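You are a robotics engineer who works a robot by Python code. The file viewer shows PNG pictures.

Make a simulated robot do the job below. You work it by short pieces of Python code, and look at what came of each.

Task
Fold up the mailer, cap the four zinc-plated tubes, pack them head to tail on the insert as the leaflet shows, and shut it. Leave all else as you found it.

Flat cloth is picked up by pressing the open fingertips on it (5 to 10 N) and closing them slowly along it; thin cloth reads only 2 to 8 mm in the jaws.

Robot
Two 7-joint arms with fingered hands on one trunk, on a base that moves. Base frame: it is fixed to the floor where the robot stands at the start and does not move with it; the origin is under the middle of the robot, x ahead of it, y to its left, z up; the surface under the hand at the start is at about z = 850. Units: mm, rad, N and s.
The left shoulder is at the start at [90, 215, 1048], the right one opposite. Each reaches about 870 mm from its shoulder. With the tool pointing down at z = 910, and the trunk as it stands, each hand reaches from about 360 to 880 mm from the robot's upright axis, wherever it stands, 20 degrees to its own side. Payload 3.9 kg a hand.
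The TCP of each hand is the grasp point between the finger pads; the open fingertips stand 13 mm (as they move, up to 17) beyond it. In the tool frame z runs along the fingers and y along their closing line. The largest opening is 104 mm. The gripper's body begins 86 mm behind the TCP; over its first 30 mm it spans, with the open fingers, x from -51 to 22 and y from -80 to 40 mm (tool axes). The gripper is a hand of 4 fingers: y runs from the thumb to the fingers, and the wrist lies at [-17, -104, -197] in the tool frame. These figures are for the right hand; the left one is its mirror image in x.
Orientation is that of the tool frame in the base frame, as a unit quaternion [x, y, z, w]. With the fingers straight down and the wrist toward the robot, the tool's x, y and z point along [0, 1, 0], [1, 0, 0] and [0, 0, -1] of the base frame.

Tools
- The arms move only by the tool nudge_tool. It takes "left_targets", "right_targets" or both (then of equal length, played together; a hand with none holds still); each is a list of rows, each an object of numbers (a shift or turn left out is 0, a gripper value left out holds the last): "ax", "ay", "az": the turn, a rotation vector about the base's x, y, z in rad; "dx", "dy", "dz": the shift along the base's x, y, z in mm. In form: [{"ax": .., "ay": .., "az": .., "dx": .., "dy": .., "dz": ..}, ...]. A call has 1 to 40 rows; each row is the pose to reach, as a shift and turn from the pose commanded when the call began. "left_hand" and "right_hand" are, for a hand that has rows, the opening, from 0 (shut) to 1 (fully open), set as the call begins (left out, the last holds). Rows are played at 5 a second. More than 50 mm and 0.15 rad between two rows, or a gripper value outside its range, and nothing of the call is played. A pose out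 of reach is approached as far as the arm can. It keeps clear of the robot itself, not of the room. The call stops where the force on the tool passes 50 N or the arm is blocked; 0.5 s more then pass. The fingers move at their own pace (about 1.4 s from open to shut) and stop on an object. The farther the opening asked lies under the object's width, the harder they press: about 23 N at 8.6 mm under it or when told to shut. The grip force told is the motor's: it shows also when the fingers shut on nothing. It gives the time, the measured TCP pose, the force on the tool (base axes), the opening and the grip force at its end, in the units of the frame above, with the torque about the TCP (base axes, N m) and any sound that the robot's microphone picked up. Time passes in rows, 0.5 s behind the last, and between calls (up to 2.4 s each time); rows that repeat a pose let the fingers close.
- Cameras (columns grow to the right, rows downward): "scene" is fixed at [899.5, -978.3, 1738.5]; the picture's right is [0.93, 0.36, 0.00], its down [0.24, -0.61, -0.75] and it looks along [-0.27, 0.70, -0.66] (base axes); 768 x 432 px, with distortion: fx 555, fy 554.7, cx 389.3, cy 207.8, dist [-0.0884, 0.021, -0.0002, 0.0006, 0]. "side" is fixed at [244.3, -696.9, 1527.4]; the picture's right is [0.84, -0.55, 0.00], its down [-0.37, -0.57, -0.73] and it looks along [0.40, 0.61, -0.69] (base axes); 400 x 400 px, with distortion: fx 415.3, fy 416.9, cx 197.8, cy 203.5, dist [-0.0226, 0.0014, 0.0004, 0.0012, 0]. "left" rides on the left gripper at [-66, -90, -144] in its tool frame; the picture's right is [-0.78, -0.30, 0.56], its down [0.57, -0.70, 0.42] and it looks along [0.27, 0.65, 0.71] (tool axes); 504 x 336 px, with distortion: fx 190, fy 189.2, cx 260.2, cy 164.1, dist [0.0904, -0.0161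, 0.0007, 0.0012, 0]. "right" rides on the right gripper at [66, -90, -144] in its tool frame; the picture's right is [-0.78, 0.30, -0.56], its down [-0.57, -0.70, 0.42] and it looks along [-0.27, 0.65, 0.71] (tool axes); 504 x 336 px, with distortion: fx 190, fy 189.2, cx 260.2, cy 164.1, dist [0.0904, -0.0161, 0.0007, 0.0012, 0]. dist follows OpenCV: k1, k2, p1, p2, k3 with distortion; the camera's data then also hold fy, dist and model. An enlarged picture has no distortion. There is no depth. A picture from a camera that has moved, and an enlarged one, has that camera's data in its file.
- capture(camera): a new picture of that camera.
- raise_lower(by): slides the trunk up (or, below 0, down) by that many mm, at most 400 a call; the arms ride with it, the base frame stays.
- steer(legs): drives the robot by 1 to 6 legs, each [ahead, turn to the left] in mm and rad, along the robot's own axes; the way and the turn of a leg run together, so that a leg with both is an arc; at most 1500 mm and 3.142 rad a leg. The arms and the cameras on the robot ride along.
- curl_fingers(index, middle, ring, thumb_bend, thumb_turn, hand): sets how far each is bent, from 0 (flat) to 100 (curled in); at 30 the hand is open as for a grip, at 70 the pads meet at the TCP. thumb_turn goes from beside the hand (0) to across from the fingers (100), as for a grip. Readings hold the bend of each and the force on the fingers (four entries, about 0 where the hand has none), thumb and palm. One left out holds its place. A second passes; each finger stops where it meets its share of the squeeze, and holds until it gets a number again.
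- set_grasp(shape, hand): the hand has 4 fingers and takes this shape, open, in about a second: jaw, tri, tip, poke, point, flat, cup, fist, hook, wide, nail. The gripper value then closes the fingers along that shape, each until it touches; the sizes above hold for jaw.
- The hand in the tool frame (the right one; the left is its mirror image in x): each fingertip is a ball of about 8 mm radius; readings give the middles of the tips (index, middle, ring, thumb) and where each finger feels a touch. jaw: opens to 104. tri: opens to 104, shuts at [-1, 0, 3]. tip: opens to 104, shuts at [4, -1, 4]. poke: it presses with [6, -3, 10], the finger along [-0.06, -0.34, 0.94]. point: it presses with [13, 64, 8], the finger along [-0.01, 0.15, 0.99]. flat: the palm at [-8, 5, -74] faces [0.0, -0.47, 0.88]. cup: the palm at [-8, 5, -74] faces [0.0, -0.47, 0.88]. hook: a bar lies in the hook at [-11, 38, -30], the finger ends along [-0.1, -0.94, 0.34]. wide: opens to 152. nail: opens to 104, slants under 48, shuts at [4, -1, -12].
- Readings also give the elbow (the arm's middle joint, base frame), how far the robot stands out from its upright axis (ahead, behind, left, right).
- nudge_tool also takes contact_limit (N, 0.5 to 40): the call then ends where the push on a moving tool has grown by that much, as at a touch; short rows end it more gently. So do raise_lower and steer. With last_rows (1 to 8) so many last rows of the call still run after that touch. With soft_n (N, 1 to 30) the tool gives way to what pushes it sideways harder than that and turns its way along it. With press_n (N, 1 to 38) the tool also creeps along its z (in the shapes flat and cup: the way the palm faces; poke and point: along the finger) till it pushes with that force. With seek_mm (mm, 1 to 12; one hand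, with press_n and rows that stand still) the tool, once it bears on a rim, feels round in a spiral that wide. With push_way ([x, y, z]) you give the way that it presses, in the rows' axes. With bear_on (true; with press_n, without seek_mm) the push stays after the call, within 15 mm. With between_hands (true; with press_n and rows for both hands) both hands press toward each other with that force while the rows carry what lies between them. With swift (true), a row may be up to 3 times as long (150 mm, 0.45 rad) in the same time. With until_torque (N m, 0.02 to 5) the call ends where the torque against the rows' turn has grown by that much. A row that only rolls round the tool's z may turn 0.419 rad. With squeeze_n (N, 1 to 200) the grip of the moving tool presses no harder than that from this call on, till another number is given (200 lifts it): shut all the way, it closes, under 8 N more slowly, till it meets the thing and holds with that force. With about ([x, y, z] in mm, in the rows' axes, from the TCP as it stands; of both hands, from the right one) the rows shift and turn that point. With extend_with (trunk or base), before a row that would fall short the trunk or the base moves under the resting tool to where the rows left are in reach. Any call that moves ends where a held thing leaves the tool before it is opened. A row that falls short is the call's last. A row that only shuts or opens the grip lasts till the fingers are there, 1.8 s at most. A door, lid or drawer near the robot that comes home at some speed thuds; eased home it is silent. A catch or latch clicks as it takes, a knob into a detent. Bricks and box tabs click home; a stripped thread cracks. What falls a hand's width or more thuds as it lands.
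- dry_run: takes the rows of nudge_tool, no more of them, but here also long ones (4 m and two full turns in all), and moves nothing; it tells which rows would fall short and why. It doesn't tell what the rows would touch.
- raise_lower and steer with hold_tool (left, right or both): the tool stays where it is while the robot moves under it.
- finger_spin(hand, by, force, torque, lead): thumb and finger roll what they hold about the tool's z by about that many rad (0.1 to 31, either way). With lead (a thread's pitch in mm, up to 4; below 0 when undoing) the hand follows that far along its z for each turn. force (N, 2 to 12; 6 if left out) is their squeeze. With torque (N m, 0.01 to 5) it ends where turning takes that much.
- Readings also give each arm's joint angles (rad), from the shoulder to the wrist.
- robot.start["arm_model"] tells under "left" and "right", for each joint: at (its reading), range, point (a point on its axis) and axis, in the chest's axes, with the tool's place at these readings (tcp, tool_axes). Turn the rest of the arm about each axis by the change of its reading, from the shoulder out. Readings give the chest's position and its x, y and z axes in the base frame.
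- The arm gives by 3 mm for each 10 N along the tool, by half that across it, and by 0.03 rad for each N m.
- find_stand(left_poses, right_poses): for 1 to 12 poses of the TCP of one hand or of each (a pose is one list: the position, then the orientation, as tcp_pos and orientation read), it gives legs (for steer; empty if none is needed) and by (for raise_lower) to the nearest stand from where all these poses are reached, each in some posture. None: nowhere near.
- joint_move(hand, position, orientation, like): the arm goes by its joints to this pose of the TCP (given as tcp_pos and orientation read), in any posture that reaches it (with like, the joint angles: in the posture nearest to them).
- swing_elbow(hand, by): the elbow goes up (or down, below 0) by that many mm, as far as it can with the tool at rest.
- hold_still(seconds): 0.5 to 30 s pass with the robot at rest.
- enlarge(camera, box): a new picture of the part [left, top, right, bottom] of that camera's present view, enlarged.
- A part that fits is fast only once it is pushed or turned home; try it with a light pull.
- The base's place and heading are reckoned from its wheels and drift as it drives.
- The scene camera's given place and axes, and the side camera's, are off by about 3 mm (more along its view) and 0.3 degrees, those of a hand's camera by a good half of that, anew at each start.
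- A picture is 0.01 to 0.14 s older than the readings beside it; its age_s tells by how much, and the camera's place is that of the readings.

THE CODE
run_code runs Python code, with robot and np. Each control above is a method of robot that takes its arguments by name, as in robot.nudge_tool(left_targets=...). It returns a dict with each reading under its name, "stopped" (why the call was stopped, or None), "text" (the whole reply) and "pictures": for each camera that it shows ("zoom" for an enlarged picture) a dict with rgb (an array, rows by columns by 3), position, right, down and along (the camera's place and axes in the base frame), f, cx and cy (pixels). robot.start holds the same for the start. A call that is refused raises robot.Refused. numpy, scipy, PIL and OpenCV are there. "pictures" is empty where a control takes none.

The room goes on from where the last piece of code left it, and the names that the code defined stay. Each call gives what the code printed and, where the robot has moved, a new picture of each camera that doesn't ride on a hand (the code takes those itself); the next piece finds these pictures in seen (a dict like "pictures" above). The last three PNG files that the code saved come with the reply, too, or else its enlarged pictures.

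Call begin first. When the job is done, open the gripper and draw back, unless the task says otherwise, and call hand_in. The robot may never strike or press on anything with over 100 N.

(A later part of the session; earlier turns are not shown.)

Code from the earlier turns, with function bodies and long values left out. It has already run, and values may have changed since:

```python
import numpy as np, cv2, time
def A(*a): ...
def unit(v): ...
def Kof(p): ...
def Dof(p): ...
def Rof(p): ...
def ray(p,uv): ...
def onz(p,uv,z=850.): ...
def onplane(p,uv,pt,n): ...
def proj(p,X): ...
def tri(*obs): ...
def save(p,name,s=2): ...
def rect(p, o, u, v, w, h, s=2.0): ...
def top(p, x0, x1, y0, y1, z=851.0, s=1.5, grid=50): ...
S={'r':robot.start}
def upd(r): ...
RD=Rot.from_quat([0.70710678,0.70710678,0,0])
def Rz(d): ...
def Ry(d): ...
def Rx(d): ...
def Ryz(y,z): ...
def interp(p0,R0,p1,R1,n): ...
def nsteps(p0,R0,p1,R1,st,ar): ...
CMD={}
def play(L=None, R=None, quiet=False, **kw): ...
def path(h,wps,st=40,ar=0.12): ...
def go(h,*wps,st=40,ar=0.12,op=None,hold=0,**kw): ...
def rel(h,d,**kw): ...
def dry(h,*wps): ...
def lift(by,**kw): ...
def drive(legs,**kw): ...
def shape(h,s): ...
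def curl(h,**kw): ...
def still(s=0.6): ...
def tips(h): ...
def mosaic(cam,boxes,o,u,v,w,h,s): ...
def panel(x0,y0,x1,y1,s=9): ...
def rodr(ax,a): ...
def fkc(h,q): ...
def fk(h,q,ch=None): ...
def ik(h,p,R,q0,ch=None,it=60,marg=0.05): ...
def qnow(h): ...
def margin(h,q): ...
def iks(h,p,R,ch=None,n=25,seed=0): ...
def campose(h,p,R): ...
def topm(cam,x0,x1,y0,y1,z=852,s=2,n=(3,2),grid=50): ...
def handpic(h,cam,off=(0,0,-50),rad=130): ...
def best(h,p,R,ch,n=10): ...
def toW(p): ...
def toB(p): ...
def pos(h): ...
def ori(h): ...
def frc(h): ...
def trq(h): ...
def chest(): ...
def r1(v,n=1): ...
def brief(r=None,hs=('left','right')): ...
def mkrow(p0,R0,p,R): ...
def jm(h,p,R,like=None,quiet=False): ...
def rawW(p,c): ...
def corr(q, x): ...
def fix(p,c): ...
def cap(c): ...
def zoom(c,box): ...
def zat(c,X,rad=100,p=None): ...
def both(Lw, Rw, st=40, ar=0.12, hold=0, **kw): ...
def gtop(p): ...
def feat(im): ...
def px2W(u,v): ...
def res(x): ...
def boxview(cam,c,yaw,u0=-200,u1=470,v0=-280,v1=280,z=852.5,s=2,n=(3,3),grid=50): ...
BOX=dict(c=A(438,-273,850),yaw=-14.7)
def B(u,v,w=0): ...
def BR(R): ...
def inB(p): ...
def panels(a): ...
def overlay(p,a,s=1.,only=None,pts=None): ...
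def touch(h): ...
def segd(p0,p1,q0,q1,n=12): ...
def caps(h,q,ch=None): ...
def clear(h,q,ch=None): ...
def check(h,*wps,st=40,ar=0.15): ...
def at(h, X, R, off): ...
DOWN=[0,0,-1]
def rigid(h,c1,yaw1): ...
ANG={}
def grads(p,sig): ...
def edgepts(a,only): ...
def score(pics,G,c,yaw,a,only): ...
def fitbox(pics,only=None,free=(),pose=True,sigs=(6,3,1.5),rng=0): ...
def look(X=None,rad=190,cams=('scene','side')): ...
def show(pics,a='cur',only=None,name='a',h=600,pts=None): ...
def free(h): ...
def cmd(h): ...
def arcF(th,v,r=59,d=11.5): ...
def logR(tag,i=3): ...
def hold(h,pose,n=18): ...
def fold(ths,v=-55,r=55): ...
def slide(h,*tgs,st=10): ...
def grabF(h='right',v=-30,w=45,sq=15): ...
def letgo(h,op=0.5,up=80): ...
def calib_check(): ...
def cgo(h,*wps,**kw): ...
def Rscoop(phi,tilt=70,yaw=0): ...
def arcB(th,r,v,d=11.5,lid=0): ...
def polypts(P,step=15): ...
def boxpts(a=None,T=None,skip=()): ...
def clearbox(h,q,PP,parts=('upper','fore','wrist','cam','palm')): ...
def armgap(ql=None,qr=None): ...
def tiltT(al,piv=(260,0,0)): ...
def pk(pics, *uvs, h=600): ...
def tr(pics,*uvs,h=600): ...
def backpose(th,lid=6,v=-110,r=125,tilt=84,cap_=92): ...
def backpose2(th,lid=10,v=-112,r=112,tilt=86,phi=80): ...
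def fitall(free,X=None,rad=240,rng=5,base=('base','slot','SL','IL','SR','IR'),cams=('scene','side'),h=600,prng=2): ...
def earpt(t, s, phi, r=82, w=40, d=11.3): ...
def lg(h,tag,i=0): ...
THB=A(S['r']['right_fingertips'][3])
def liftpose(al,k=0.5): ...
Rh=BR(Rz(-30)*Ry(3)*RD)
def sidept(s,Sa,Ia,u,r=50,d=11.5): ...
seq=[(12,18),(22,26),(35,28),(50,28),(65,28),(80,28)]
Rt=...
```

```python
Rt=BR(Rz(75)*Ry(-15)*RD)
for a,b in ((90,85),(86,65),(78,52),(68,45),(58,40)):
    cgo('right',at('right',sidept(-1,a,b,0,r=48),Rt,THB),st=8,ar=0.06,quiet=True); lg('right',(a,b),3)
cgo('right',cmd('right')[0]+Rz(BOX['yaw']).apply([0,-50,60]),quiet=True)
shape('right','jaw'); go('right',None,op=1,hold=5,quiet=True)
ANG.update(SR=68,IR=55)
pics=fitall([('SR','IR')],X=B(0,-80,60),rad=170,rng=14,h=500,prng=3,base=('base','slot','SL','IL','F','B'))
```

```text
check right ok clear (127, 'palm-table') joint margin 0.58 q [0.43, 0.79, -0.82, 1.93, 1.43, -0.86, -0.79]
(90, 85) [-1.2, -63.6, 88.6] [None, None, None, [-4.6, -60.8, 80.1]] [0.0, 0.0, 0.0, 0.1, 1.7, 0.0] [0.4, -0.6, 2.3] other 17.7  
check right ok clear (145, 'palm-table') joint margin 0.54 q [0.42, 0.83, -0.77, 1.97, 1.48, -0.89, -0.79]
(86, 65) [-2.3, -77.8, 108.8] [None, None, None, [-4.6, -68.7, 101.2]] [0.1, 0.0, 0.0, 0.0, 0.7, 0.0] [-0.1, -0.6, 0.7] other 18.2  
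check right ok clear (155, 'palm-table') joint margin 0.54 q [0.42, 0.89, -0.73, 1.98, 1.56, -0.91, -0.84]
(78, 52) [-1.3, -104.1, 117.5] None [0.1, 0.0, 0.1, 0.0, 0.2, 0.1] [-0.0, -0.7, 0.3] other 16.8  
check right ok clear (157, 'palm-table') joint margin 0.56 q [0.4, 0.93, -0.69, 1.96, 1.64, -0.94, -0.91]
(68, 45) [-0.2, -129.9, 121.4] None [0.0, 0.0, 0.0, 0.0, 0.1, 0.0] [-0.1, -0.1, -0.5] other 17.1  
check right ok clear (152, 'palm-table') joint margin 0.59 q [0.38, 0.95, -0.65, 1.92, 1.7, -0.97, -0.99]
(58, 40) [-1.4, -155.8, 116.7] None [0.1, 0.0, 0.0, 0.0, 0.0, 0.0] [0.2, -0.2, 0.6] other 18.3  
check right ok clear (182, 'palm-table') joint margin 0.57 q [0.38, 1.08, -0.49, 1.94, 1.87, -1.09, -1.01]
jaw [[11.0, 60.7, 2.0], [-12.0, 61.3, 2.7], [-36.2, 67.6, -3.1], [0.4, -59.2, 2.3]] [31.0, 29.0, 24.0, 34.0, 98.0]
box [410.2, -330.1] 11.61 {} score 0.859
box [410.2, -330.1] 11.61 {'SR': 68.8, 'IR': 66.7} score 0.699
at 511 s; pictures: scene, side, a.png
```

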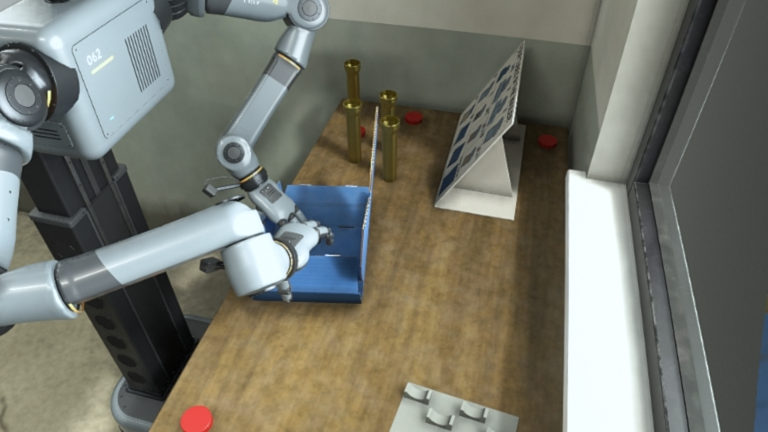

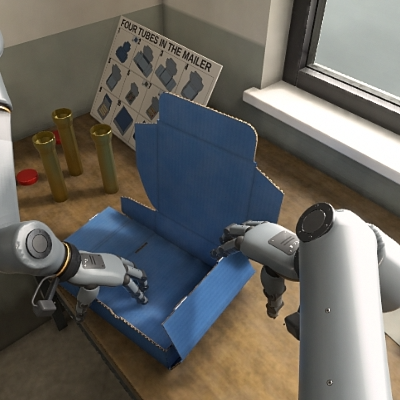

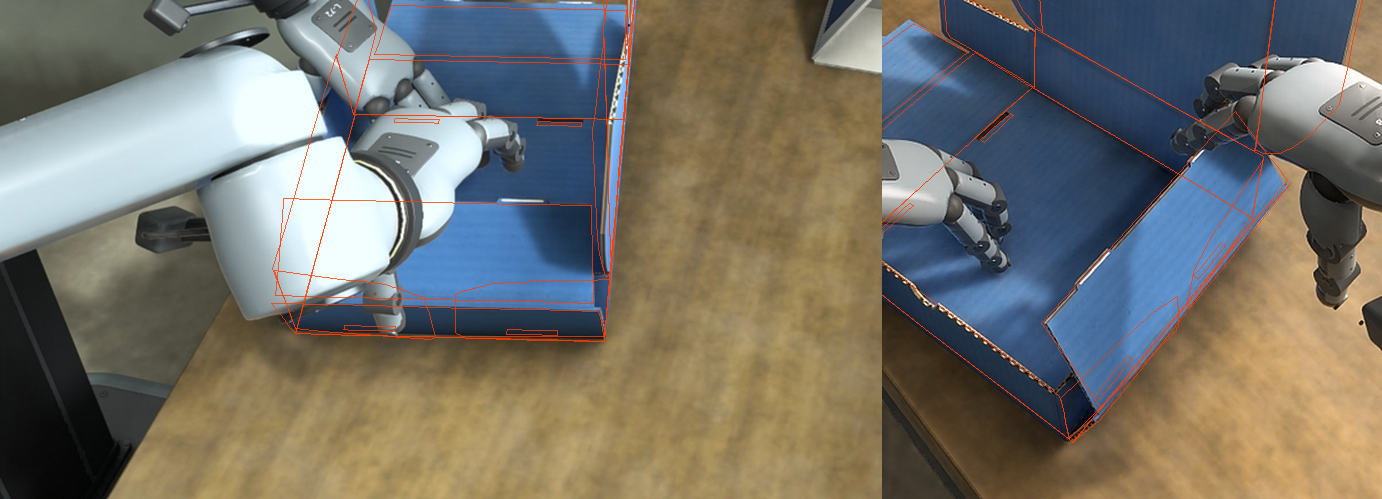

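```python
Rj=BR(Rz(90)*RD)
go('right',None,op=0.48,hold=4,quiet=True); print(S['r']['right_fingertips'])
FM=A(S['r']['right_fingertips'][1])
cgo('right',at('right',sidept(-1,62,62,8,r=46,d=32),Rj,FM),quiet=True)
for a,b in ((66,70),(80,72),(90,78),(90,95),(90,112),(90,128)):
    cgo('right',at('right',sidept(-1,a,b,8,r=47),Rj,FM),st=6,quiet=True); lg('right',(a,b),1)
print(inB(tips('right')[3]),armgap())
ANG.update(SR=88,IR=125)
pics=fitall([('SR','IR')],X=B(0,-70,50),rad=140,rng=6,h=500,prng=2,base=('base','slot','SL','IL','F','B'))
```

```text
[[9.4, 32.7, 3.8], [-10.9, 31.8, 4.5], [-31.5, 33.5, 0.0], [-0.2, -33.1, 2.9]]
check right ok clear (167, 'palm-table') joint margin 0.58 q [0.53, 1.02, -0.69, 1.91, 1.67, -1.26, -1.07]
check right ok clear (154, 'palm-table') joint margin 0.59 q [0.53, 0.96, -0.74, 1.92, 1.6, -1.23, -1.01]
(66, 70) [9.9, -111.7, 111.6] [None, [9.8, -92.0, 117.2], None, None] [0.1, 0.3, 0.0, 0.0, 0.1, 0.0] [0.6, -0.4, 0.9] other 18.0  
check right ok clear (150, 'palm-table') joint margin 0.57 q [0.56, 0.92, -0.79, 1.94, 1.55, -1.2, -0.95]
(80, 72) [8.2, -85.2, 109.6] [[-7.5, -82.4, 99.5], None, None, None] [0.6, 0.1, 0.1, 0.0, 0.1, 0.0] [0.1, -0.6, 0.8] other 16.4  
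check right ok clear (139, 'palm-table') joint margin 0.58 q [0.56, 0.88, -0.83, 1.93, 1.5, -1.17, -0.92]
(90, 78) [7.9, -66.0, 97.3] [[-10.1, -63.8, 88.8], None, None, None] [1.3, 0.0, 0.1, 0.0, 0.0, 0.1] [-0.1, -0.9, 1.0] other 17.0  
check right ok clear (125, 'palm-table') joint margin 0.61 q [0.55, 0.85, -0.85, 1.91, 1.47, -1.16, -0.93]
(90, 95) [6.8, -60.1, 82.9] [[-18.6, -57.8, 74.8], None, None, None] [2.3, 0.0, 0.0, 0.0, 0.0, 0.0] [-0.7, 0.1, 2.6] other 16.3  
check right ok clear (109, 'palm-table') joint margin 0.64 q [0.54, 0.83, -0.87, 1.87, 1.46, -1.14, -0.95]
(90, 112) [8.2, -58.7, 68.9] [None, [7.4, -59.9, 60.9], None, None] [0.0, 2.8, 0.0, 0.1, 0.1, 0.0] [1.3, 0.8, 3.4] other 16.1  
check right ok clear (96, 'palm-table') joint margin 0.67 q [0.54, 0.82, -0.88, 1.84, 1.45, -1.13, -0.98]
(90, 128) [9.2, -60.8, 54.7] [None, [7.5, -63.7, 45.7], None, None] [0.0, 2.9, 0.0, 0.0, 0.0, 0.1] [-0.1, 0.4, 4.1] other 16.2  
[  -2.  -128.4   55.6] (66, 'palm-palm')
box [410.0, -328.8] 11.64 {} score 0.719
box [410.0, -328.8] 11.64 {'SR': 92.0, 'IR': 119.2} score 0.555
at 526 s; pictures: scene, side, a.png
```

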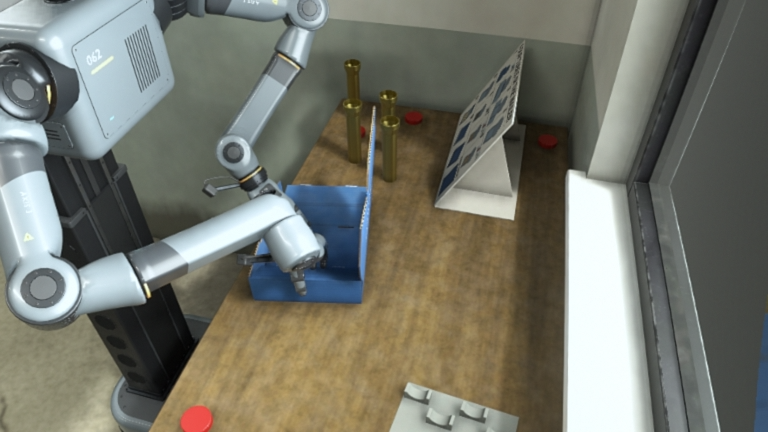

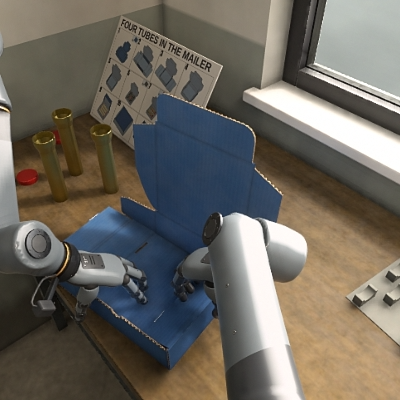

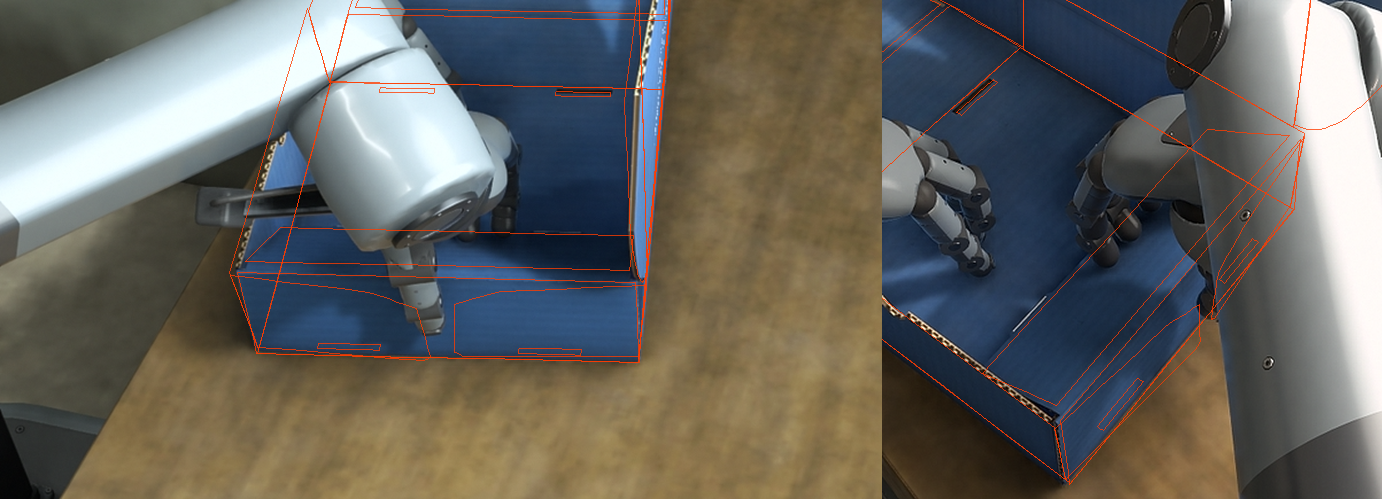

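```python
def pinchdown(h,s,Rj,u=0,steps=((140,),(152,),(164,),(176,)),vout=126):
    for (b,) in steps:
        x=inB(sidept(s,90,b,u,r=47)); o=abs(x[1]); gap=vout-o-16
        r=go(h,(B(u,s*(vout+o)/2,x[2]+4),Rj),op=max(gap,0)/104,st=4,hold=1,quiet=True,squeeze_n=23)
        lg(h,(b,round(gap)),1); print('   op',r[h+'_opening'],[ (k,r[k]) for k in r if 'sound' in k or 'hear' in k])
pinchdown('right',-1,Rj,u=-2)
r=go('right',None,op=0,hold=5); print(r['text'][-300:]); lg('right','shut',1)
ANG.update(SR=90,IR=180,FR=90,BR=90,F=89,B=89)
show([zat('scene',B(0,-100,40),120),zat('side',B(0,-100,40),120),zat('left',B(0,-100,20),130)],h=400)
```

```text
(140, 42) [8.7, -65.4, 46.3] [[-11.4, -70.5, 40.2], [8.8, -65.6, 38.3], None, None] [1.0, 2.9, 0.1, 0.1, 0.0, 0.0] [-0.9, 1.4, 3.1] other 17.7  
   op 41.0 []
(152, 36) [10.3, -72.8, 40.1] [[-10.4, -78.4, 36.5], [10.9, -78.5, 35.7], [31.3, -82.0, 39.2], None] [3.1, 0.5, 0.8, 0.0, 0.1, 0.0] [-0.9, 2.4, 3.8] other 16.4  
   op 34.7 []
(164, 27) [11.2, -73.3, 39.0] [[-10.2, -79.9, 35.6], [9.5, -79.1, 34.9], [31.1, -81.2, 38.6], [-0.6, -113.5, 40.7]] [2.6, 0.4, 0.4, 0.1, 2.0, 0.1] [-2.2, 1.5, 0.8] other 16.4 stopped in row 2 (right hand): the held thing left the tool; the commanded pose is now the measured one 
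   op 33.2 []
(176, 18) [8.8, -84.7, 31.2] [[-10.6, -90.0, 29.4], [8.6, -89.8, 29.4], [28.6, -91.2, 32.3], [-2.2, -114.2, 32.4]] [12.5, 4.4, 2.1, 0.0, 12.1, 0.0] [-2.0, 4.3, 13.1] other 16.7  
   op 26.8 []
t 534.2 stopped: None
  right p [429.2, -433.3, 884.0] y [-0.2, 0.98, 0.01] z [0.0, 0.01, -1.0] F [-3.4, 3.8, 14.0] op 24.9 g 22.8 ff [16.4, 5.9, 2.1, 0.0, 17.7, 0.0]
   left_mean force : [1.03, -0.59, 16.49]
   left_still pressing with : 17
   left_touch : [None, [10.5, 63.7, 11.2], None, None]
   right_mean force : [-3.57, 3.84, 13.91]
   right_touch : [[8.4, 15.6, 5.0], [-10.7, 16.3, 5.1], [-30.8, 15.7, 1.3], [-0.3, -8.1, 0.7]]
urn about the tool's z of: [2.793, -2.618]
trunk travel left (down, up): [-786.0, 154.0]
robot x, y, heading: [12.8, -339.1, 0.13]
stands out: [549.0, 240.0, 433.0, 477.0]
chest position: [13.1, -341.7, 1333.2]
chest axes: [[0.9916, 0.1291, 0.0029], [-0.1291, 0.9916, -0.0006], [-0.003, 0.0002, 1.0]]
shut [8.8, -85.0, 31.4] [[-10.7, -90.6, 29.2], [8.4, -89.9, 29.2], [28.5, -90.5, 33.1], [-1.9, -114.4, 33.2]] [16.4, 5.9, 2.1, 0.0, 17.7, 0.0] [-2.6, 4.4, 14.0] other 16.3
at 535 s; pictures: scene, side, a.png
```

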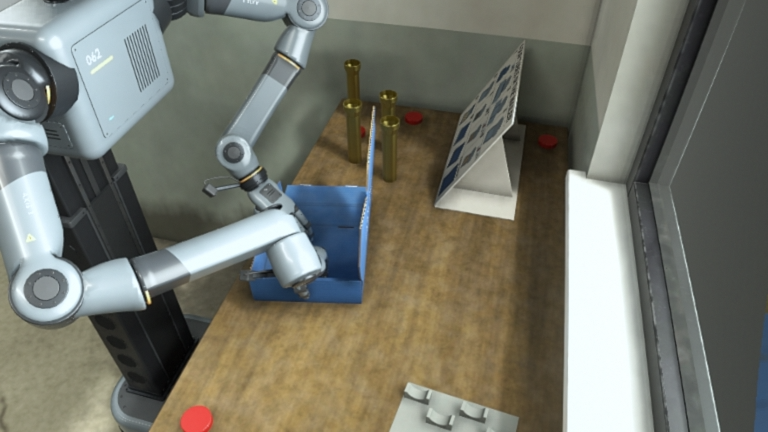

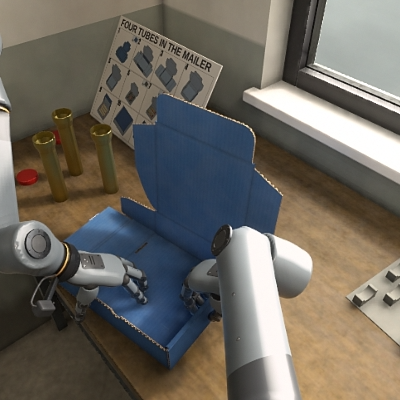

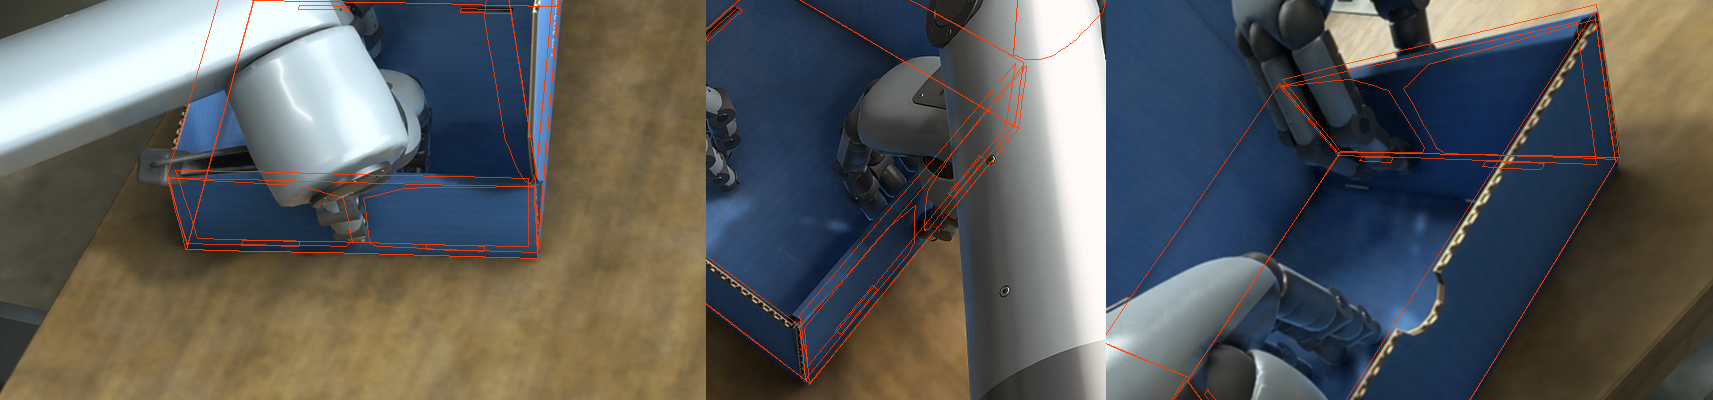

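```python
r=rel('right',[0,0,4],st=2,hold=2); lg('right','up',1)
show([zat('scene',B(-100,-110,60),35),zat('side',B(-100,-110,55),45),zat('left',B(-30,-90,20),70)],a=None,h=420)
```

```text
t 537.6 stopped: None
  right p [430.5, -432.6, 883.4] y [-0.2, 0.98, 0.01] z [-0.0, 0.01, -1.0] F [-1.9, 4.6, 6.4] op 24.9 g 23.4 ff [14.2, 4.6, 1.8, 0.0, 15.0, 0.0]
   left_mean force : [0.94, -0.47, 18.06]
   left_still pressing with : 17
   left_touch : [None, [10.2, 62.6, 12.6], None, None]
   right_mean force : [-2.53, 3.99, 5.92]
   right_touch : [[8.9, 15.9, 4.4], [-11.0, 15.3, 4.6], [-30.9, 13.7, 2.0], [0.8, -7.2, 0.8]]
up [10.2, -84.6, 30.8] [[-9.8, -89.9, 29.2], [10.1, -90.4, 29.0], [30.1, -92.1, 31.6], [-1.6, -113.0, 32.5]] [14.2, 4.6, 1.8, 0.0, 15.0, 0.0] [-0.9, 4.9, 6.4] other 18.3
at 538 s; pictures: scene, side, a.png
```

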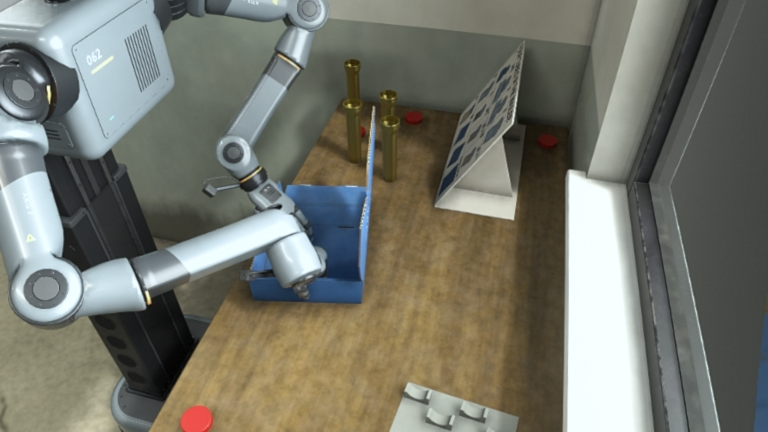

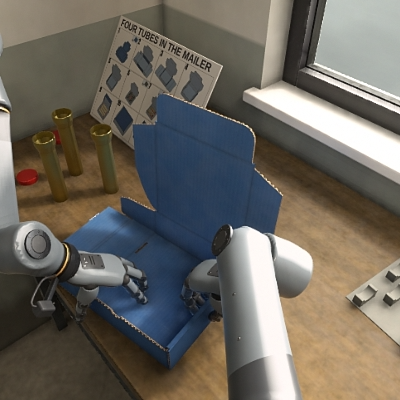

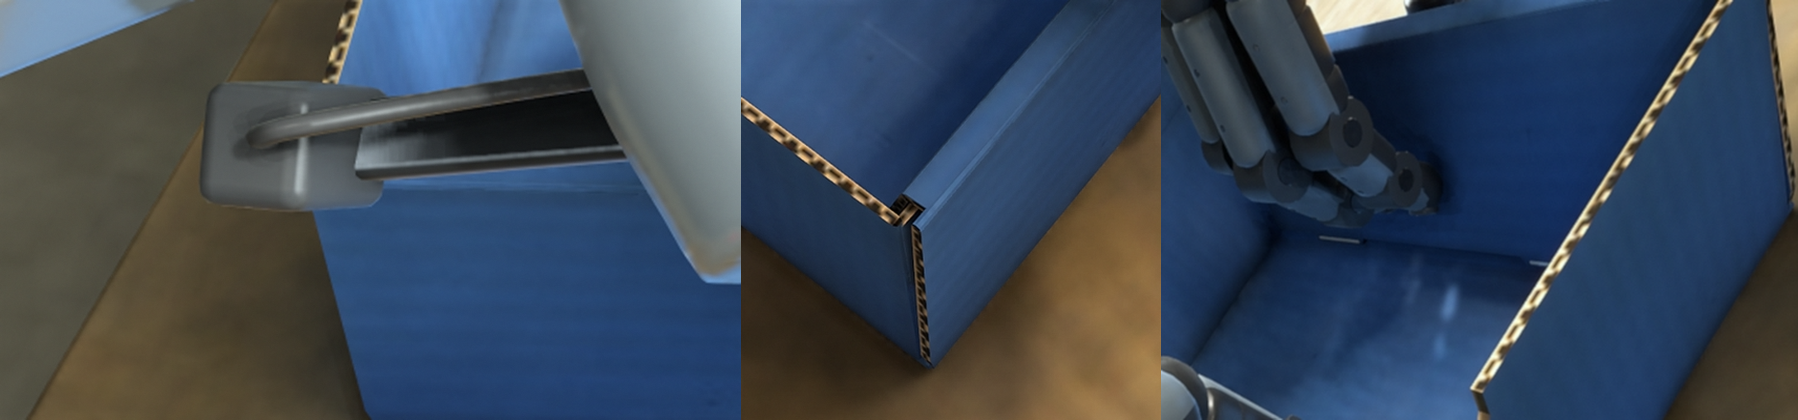

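```python
def snd(r): return [(k,r[k]) for k in r if any(s in k for s in ('sound','hear','mic'))]
for i in range(3):
    r=go('right',cmd('right')[0]+[0,0,3]+Rz(BOX['yaw']).apply([0,-1.2,0]),st=2,hold=3,quiet=True); lg('right','up',1); print('  op',r['right_opening'],r['right_mean force'],snd(r))
show([zat('side',B(-100,-110,55),45),zat('left',B(-30,-90,20),70)],a=None,h=420)
```

```text
up [9.8, -84.4, 32.9] [[-10.9, -90.8, 30.9], [9.1, -89.6, 30.3], [29.4, -91.1, 34.5], [-1.6, -112.5, 34.8]] [13.1, 4.1, 2.3, 0.0, 12.1, 0.1] [0.6, 7.0, -1.3] other 18.6  
  op 24.4 [-2.31, 7.24, 0.14] []
up [8.2, -88.9, 33.0] [[-12.0, -94.7, 30.7], [8.0, -93.7, 30.6], [27.7, -95.1, 34.5], [-3.3, -116.4, 34.6]] [11.7, 5.4, 2.1, 0.0, 13.3, 0.1] [-0.0, 6.9, 0.8] other 18.5  
  op 22.7 [-2.22, 7.31, 0.08] []
up [6.8, -91.8, 34.8] [[-11.6, -96.0, 32.8], [7.5, -96.2, 31.8], [27.3, -98.0, 37.7], [-4.3, -117.7, 36.5]] [12.3, 4.7, 2.0, 0.0, 13.4, 0.1] [-0.8, 7.0, -1.6] other 15.6  
  op 17.9 [-2.79, 6.7, -1.82] []
at 544 s; pictures: scene, side, a.png
```

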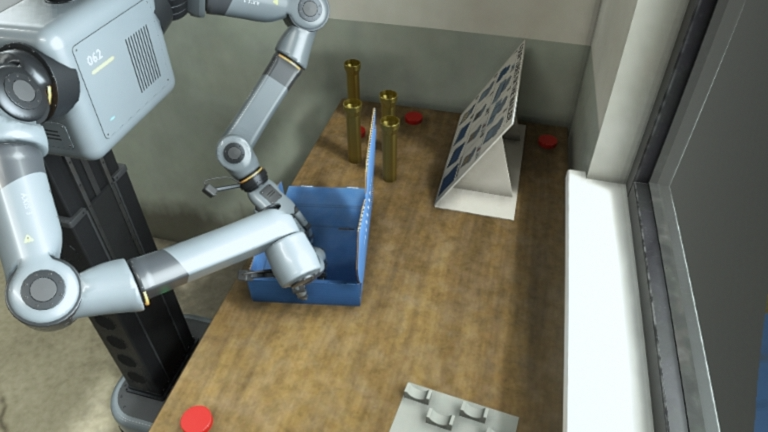

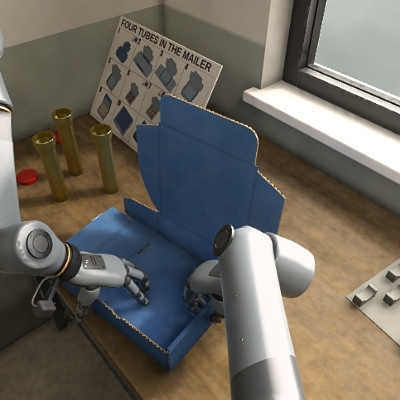

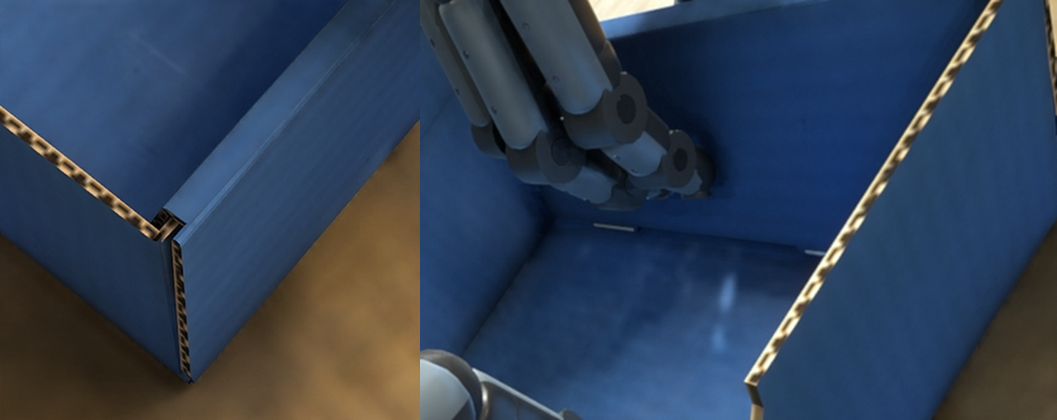

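```python
for i in range(3):
    r=go('right',cmd('right')[0]+[0,0,1.5]+Rz(BOX['yaw']).apply([0,-0.5,0]),st=2,hold=5,quiet=True); lg('right','up',1); print('  op',r['right_opening'],r['right_mean force'],snd(r))
    if r['right_opening']<11: break
print(r['text'][-200:])
show([zat('side',B(-100,-110,55),45),zat('left',B(-30,-90,20),70)],a=None,h=420)
```

```text
up [5.8, -90.4, 34.1] [[-14.0, -94.7, 31.2], [6.2, -95.8, 31.5], [26.7, -96.7, 36.2], [-5.1, -117.3, 36.2]] [13.0, 5.1, 2.3, 0.0, 14.1, 0.1] [-0.6, 8.5, -2.0] other 17.5  
  op 17.5 [-3.53, 7.23, -2.45] []
up [7.5, -92.4, 35.8] [[-12.5, -96.8, 33.7], [7.8, -98.2, 32.9], [27.3, -98.9, 37.1], [-2.6, -118.2, 37.2]] [13.0, 5.1, 2.3, 0.0, 13.9, 0.1] [-1.6, 8.7, -2.5] other 17.2  
  op 17.7 [-3.32, 7.7, -3.03] []
up [7.2, -92.6, 35.7] [[-12.4, -96.5, 34.7], [7.8, -98.2, 34.7], [28.2, -98.8, 38.1], [-3.6, -118.9, 38.1]] [13.0, 5.7, 2.3, 0.1, 14.0, 0.0] [-0.4, 9.1, -3.8] other 18.0  
  op 18.5 [-3.52, 7.74, -2.96] []
heading: [12.8, -339.1, 0.13]
stands out: [549.0, 240.0, 432.0, 483.0]
chest position: [14.5, -342.0, 1333.7]
chest axes: [[0.9916, 0.1293, 0.0007], [-0.1293, 0.9916, -0.0002], [-0.0008, 0.0001, 1.0]]
at 550 s; pictures: scene, side, a.png
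```

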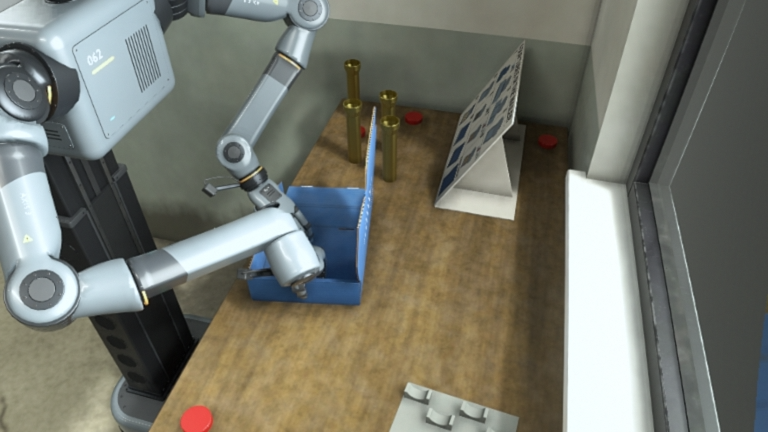

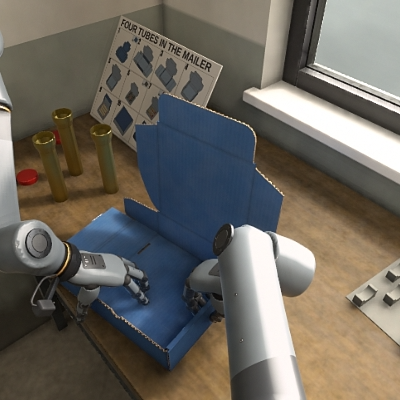

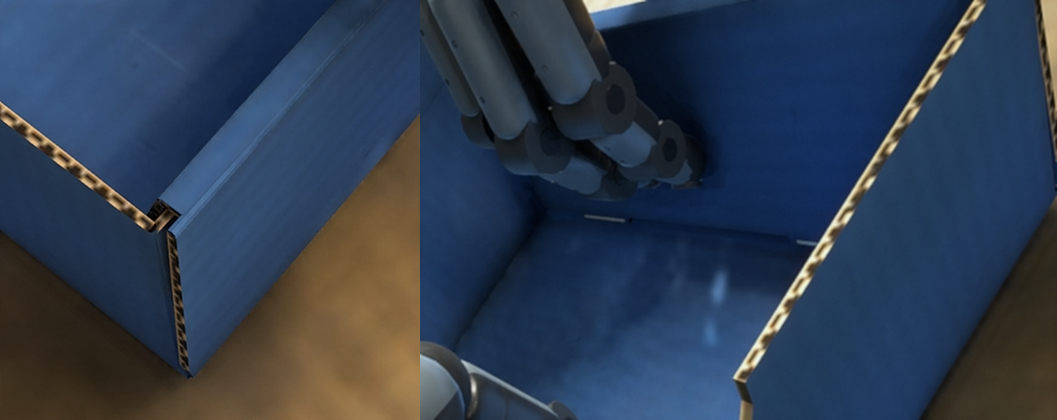

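```python
r=go('right',pos('right')+Rz(BOX['yaw']).apply([0,2,0]),op=0.36,hold=4,quiet=True); lg('right','loose',1); print(r['right_opening'])
CMD.clear()
p=inB(pos('right')); print(p)
r=go('right',(B(-2,-102,17.5),Rj),st=4,contact_limit=8,quiet=True); lg('right','down',1); print([r1(inB(t)) for t in tips('right')])
r=go('right',None,op=0,hold=8,squeeze_n=200,quiet=True); lg('right','shut',1); print('  op',r['right_opening'],r['right_grasp_force'],r['right_mean force'],snd(r),r['text'][-100:])
show([zat('side',B(-100,-110,55),45),zat('left',B(-30,-90,20),70)],a=None,h=420)
```

```text
loose [7.3, -81.0, 34.7] [None, [7.5, -85.6, 31.6], None, None] [0.1, 1.4, 0.1, 0.0, 0.0, 0.1] [-0.2, 1.1, 0.6] other 17.4  
41.0
[  -3.1 -109.3   39.6]
down [7.6, -78.4, 14.0] [[-11.9, -83.4, 11.3], [7.4, -85.0, 11.5], None, None] [0.3, 0.7, 0.0, 0.0, 0.0, 0.0] [-0.6, 1.3, -0.2] other 16.8  
[[-12.6, -77.7, 13.4], [7.6, -78.4, 14.0], [28.6, -78.1, 18.3], [-3.6, -132.1, 14.5]]
shut [8.4, -85.8, 13.9] [[-11.9, -91.8, 10.9], [7.9, -91.6, 12.4], [28.4, -93.0, 16.3], [-2.5, -117.9, 13.7]] [10.5, 1.9, 1.1, 0.1, 18.3, 0.0] [0.1, -4.4, 0.4] other 18.4  
  op 23.7 22.8 [0.77, -2.69, 0.17] [] 8, 1332.8]
chest axes: [[0.9916, 0.1292, 0.0012], [-0.1292, 0.9916, 0.0013], [-0.001, -0.0014, 1.0]]
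at 559 s; pictures: scene, side, a.png
```

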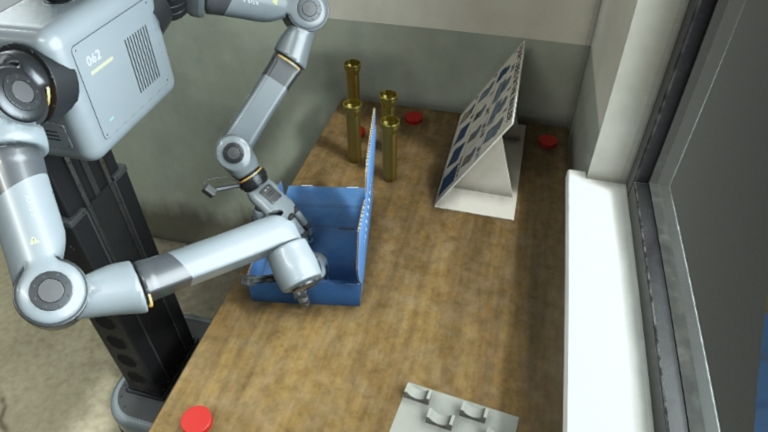

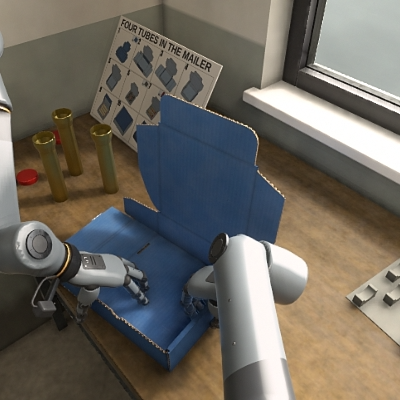

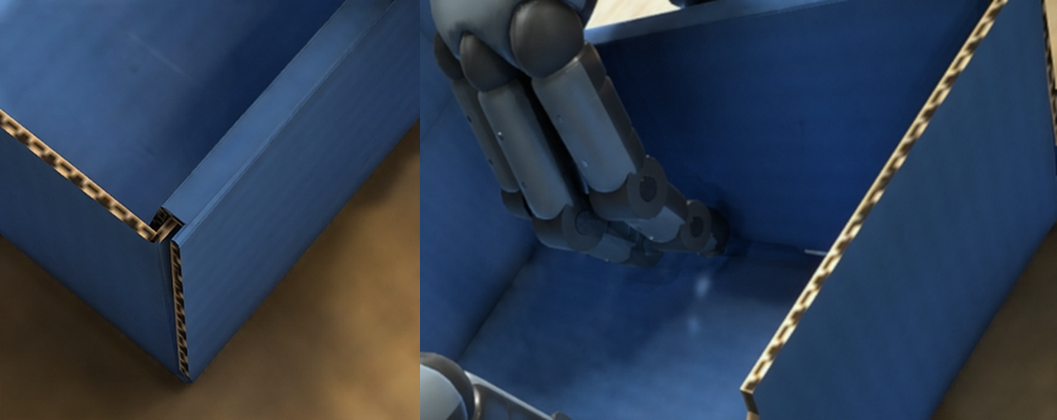

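```python
go('left',None,hold=5,press_n=30,bear_on=True,push_way=DOWN,quiet=True); print(S['r']['left_finger forces'])
for i in range(7):
    r=go('right',cmd('right')[0]+[0,0,0.5]+Rz(BOX['yaw']).apply([0,-2.5,0]),st=2,hold=3,quiet=True); lg('right','pull',1); print('  op',r['right_opening'],r['right_mean force'],snd(r))
    if r['right_opening']<12 or np.linalg.norm(r['right_mean force'])>22: break
show([zat('side',B(-100,-110,55),45),zat('left',B(-30,-90,20),70)],a=None,h=420)
```

```text
[0.0, 28.2, 0.0, 0.1, 0.0, 0.0]
pull [8.4, -88.5, 14.7] [[-11.7, -92.8, 12.0], [8.7, -94.5, 13.0], [27.9, -95.6, 15.7], [-2.4, -117.7, 14.0]] [10.3, 2.0, 1.5, 0.0, 16.8, 0.1] [2.8, -2.5, 0.7] other 29.3  
  op 22.6 [2.75, -1.68, -0.16] []
pull [8.5, -90.1, 14.0] [[-10.5, -95.4, 10.9], [8.9, -95.0, 12.2], [28.6, -96.5, 15.5], [-2.8, -117.2, 14.4]] [11.3, 3.7, 1.0, 0.1, 17.0, 0.0] [3.7, -1.0, 0.1] other 30.7  
  op 19.5 [3.06, 0.71, 0.08] []
pull [8.6, -91.3, 15.0] [[-10.2, -97.5, 12.9], [8.7, -98.3, 14.0], [27.9, -98.6, 17.2], [-1.9, -117.9, 14.4]] [12.3, 4.0, 0.9, 0.0, 15.9, 0.0] [3.1, 1.8, -0.2] other 30.6  
  op 18.3 [2.92, 2.9, -0.31] []
pull [10.0, -93.7, 14.4] [[-9.8, -98.9, 11.5], [8.8, -99.9, 12.9], [29.0, -101.9, 16.8], [-2.5, -116.6, 14.9]] [12.2, 3.7, 1.4, 0.0, 15.6, 0.0] [1.8, 1.8, 0.1] other 31.0  
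  op 16.9 [0.8, 3.25, -0.21] []
pull [8.3, -97.7, 12.3] [[-10.7, -102.3, 12.6], [8.2, -103.3, 12.9], [28.3, -103.4, 15.9], [-3.2, -117.4, 14.4]] [11.5, 5.3, 1.1, 0.0, 13.2, 0.1] [3.3, 5.0, -1.6] other 31.0  
  op 13.8 [1.41, 6.1, -1.94] []
pull [6.9, -103.8, 14.5] [[-12.0, -108.6, 12.0], [7.1, -108.8, 14.7], [27.7, -109.5, 18.2], [-3.2, -118.6, 15.2]] [12.6, 4.8, 0.9, 0.1, 13.6, 0.0] [2.7, 4.2, -1.7] other 30.0  
  op 10.8 [2.05, 5.78, -2.25] []
at 570 s; pictures: scene, side, a.png
```

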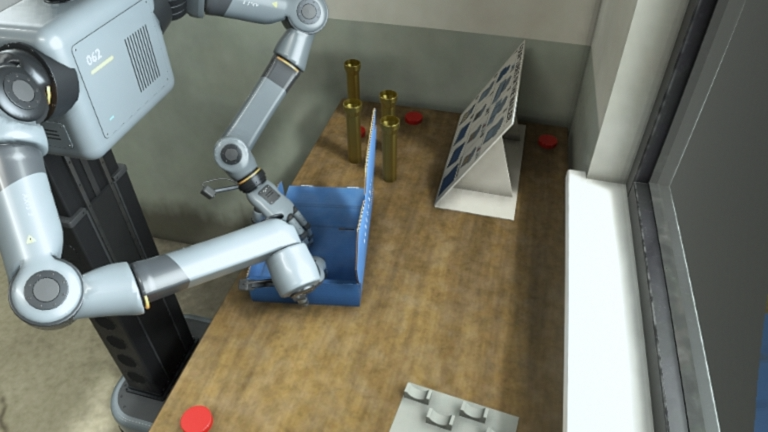

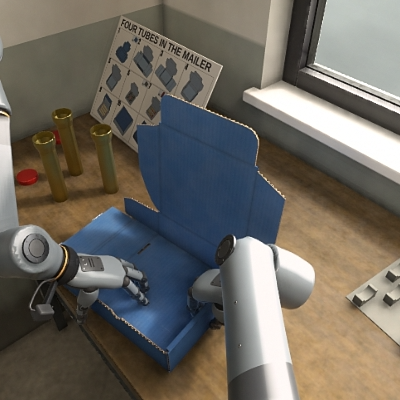

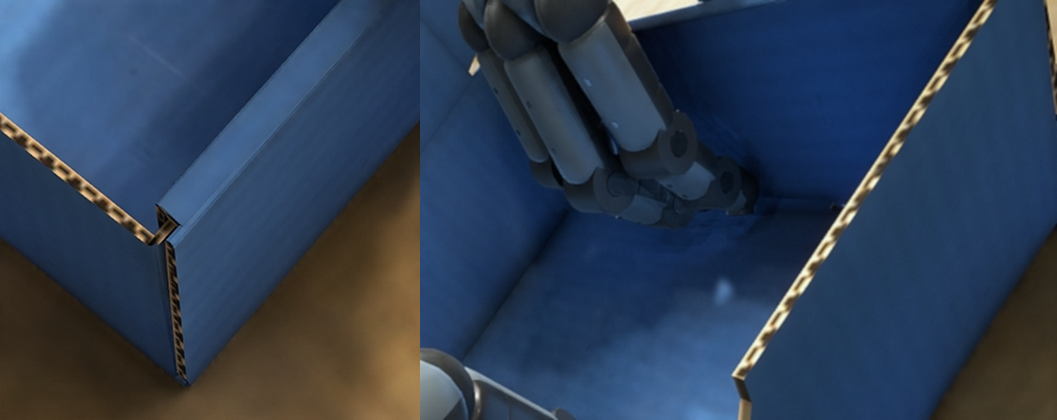

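```python
STD=set(robot.start.keys())
def extra(r): return {k:r[k] for k in r if k not in STD and not any(s in k for s in ('touch','mean force','still pressing','joints allow'))}
for i in range(3):
    r=go('right',cmd('right')[0]+Rz(BOX['yaw']).apply([0,-2.5,0]),st=2,hold=3,quiet=True); lg('right','pull',1); print('  op',r['right_opening'],r['right_mean force'],extra(r))
    if extra(r) or np.linalg.norm(r['right_mean force'])>18: break
show([zat('side',B(-100,-110,55),45),zat('left',B(-30,-100,10),60)],a=None,h=420)
```

```text
pull [5.3, -103.8, 15.0] [[-13.3, -108.5, 13.5], [5.8, -108.5, 14.7], [26.9, -109.8, 18.0], [-4.6, -117.8, 14.7]] [13.3, 5.4, 1.5, 0.0, 12.5, 0.1] [2.1, 7.8, -2.2] other 28.4  
  op 9.4 [-0.92, 7.5, -2.1] {}
pull [6.3, -106.2, 16.2] [[-13.1, -111.0, 14.4], [5.3, -112.4, 16.9], [25.5, -112.4, 18.9], [-5.6, -121.3, 16.5]] [14.3, 6.2, 1.6, 0.0, 11.9, 0.0] [1.3, 10.2, -2.2] other 28.3  
  op 9.3 [-1.27, 10.12, -2.04] {}
pull [6.4, -106.8, 16.3] [[-13.1, -111.3, 14.3], [6.4, -111.8, 16.3], [24.8, -112.2, 19.2], [-4.7, -121.1, 16.6]] [13.9, 7.2, 2.1, 0.0, 11.3, 0.1] [-0.0, 11.8, -0.5] other 28.6  
  op 8.7 [-3.56, 11.41, -0.28] {}
at 576 s; pictures: scene, side, a.png
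```

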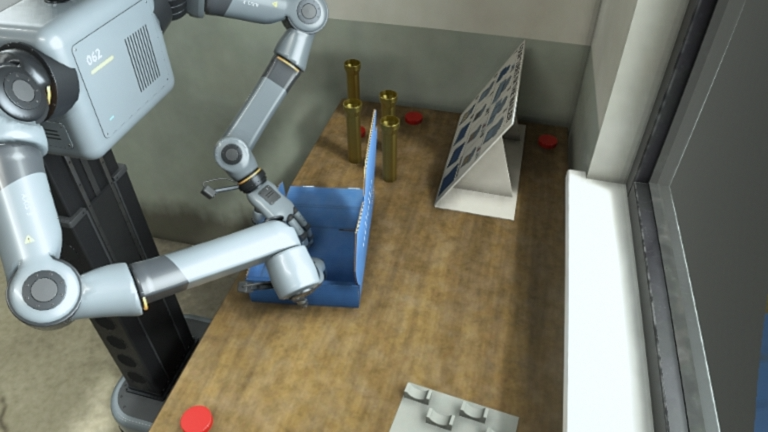

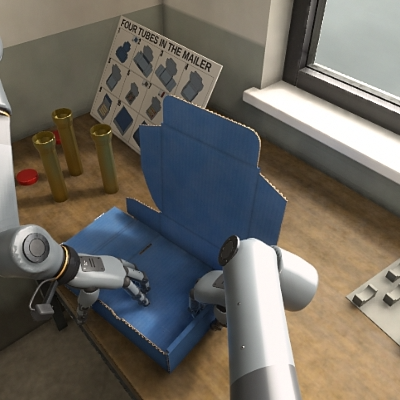

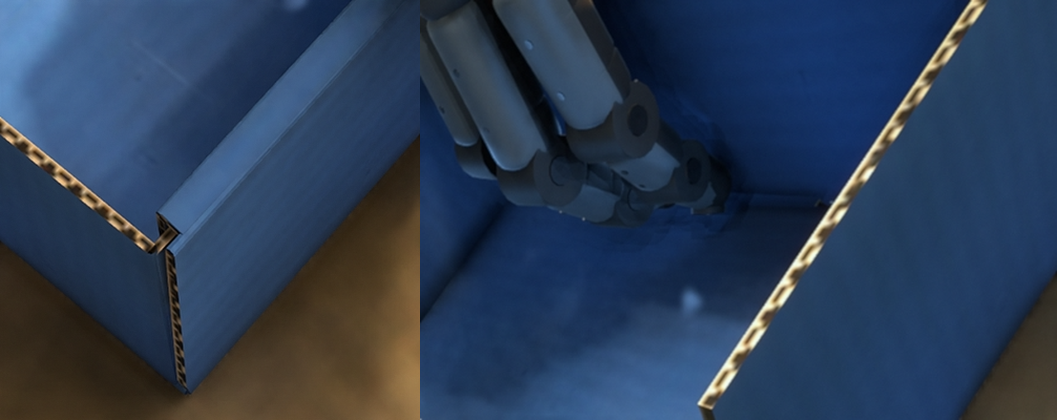

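```python
r=go('right',pos('right')+[0,0,-2],st=2,hold=3,quiet=True); lg('right','dn',1); print('  op',r['right_opening'],r['right_mean force'],extra(r))
CMD.clear()
r=go('right',pos('right')+[0,0,-2.5],st=2,hold=3,quiet=True); lg('right','dn',1); print('  op',r['right_opening'],r['right_mean force'],extra(r))
CMD.clear()
r=go('right',None,op=0.3,hold=6,quiet=True); lg('right','open',1); print('  op',r['right_opening'],extra(r))
show([zat('side',B(-100,-110,55),45),zat('left',B(-30,-100,10),60)],a=None,h=420)
```

```text
dn [5.6, -107.2, 16.0] [[-12.7, -111.8, 13.5], [6.0, -112.1, 15.9], [25.7, -113.0, 19.5], [-4.2, -120.5, 15.7]] [13.6, 5.9, 1.5, 0.0, 15.1, 0.0] [1.7, 5.7, 1.5] other 29.1  
  op 8.6 [-0.11, 6.3, 1.08] {}
dn [4.8, -107.1, 14.1] [[-13.8, -111.7, 11.8], [5.8, -112.1, 14.5], [24.6, -112.3, 17.0], [-5.9, -119.9, 13.8]] [13.6, 6.0, 1.5, 0.1, 15.8, 0.0] [1.6, 5.9, 4.4] other 28.5  
  op 8.6 [-0.01, 5.23, 4.75] {}
open [7.7, -95.5, 15.0] None [0.1, 0.0, 0.1, 0.0, 0.1, 0.1] [-0.1, 0.6, -0.2] other 29.0  
  op 32.3 {'heard': 'click, click'}
at 585 s; pictures: scene, side, a.png
```

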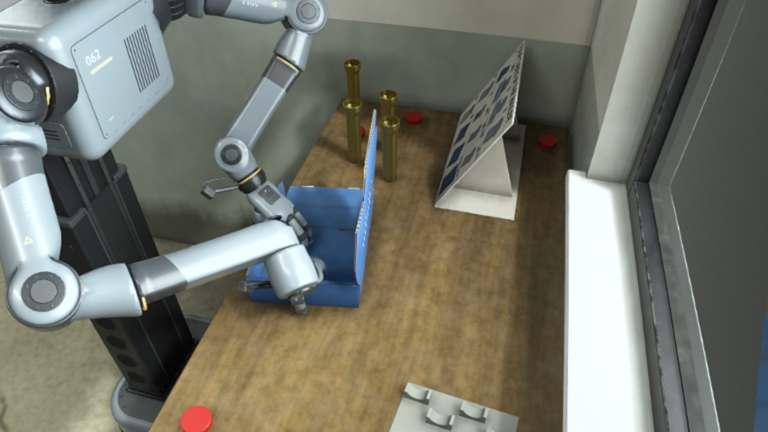

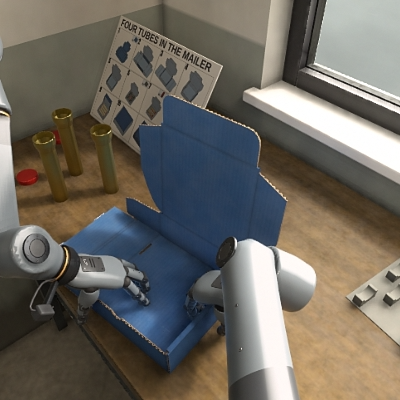

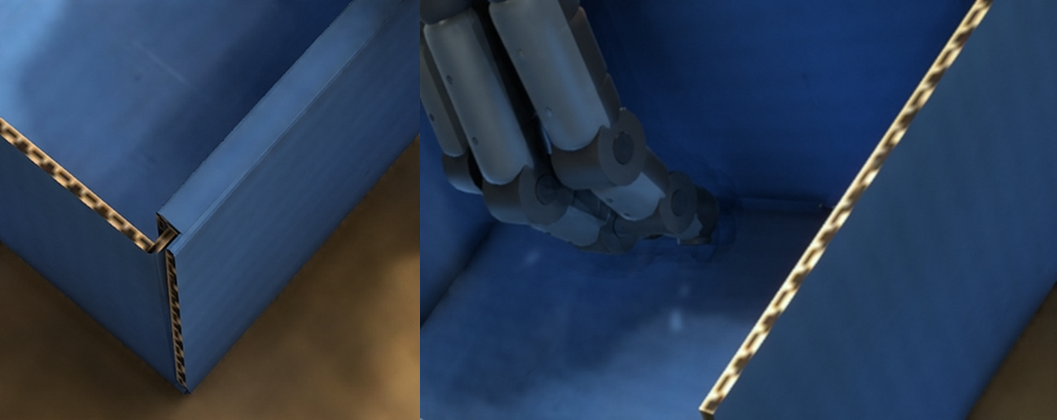

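```python
rel('right',[0,0,30],st=10,quiet=True)
rel('left',[0,0,110],quiet=True)
ANG.update(SR=90,IR=180,FR=90,BR=90,F=90,B=90,lid=5)
BOX['c']=B(0,-6,0)
pics=fitall([('B','lid'),'F'],X=B(0,0,60),rad=190,rng=3,h=500,prng=4,base=('base','slot','SL','IL','F','B'))
go('right',(B(22,-110,45),BR(Rz(90)*RD)),st=10,quiet=True)
go('right',None,op=0,hold=5,squeeze_n=15,quiet=True); lg('right','grip',1)
slide('right',((425,-400),12),((432,-470),12))
letgo('right',0.4,90)
cgo('right',(B(-60,-200,170),BR(Rz(40)*RD)),quiet=True)
pics=fitall([('B','lid'),'F'],X=B(0,30,60),rad=200,rng=3,h=500,prng=10,base=('base','slot','SL','IL','F','B','SR'))
```

```text
box [409.4, -335.8] 9.64 {} score 0.99
box [409.4, -335.8] 9.64 {'B': 81.9, 'lid': 2.6} score 0.784
box [409.4, -335.8] 9.64 {'F': 89.2} score 0.787
grip [31.8, -103.7, 40.7] [[13.1, -108.5, 40.3], [31.1, -108.8, 40.5], [49.7, -109.4, 44.7], [20.2, -118.4, 41.4]] [9.1, 4.3, 0.8, 0.0, 14.5, 0.1] [-0.1, -0.3, 0.8] other 0.1  
t 600.6 stopped: None
  right p [475.0, -573.4, 894.3] y [-0.2, 0.98, 0.0] z [-0.0, 0.0, -1.0] F [0.7, 0.5, -0.5] op 3.9 g 15.4 ff [9.4, 4.3, 0.8, 0.0, 14.7, 0.0]
   right_touch : [[6.4, 3.0, 4.3], [-11.2, 3.4, 3.3], [-29.7, 2.0, -0.1], [0.6, -6.8, 2.8]]
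check right ok clear (182, 'palm-table') joint margin 0.37 q [-0.19, 1.71, -0.17, 2.15, 1.88, -0.63, -0.63]
box [434.9, -471.9] 11.12 {} score 1.188
box [434.9, -471.9] 11.12 {'B': 83.9, 'lid': 0.9} score 0.998
box [434.9, -471.9] 11.12 {'F': 87.7} score 1.001
at 606 s; pictures: scene, side, a.png
```

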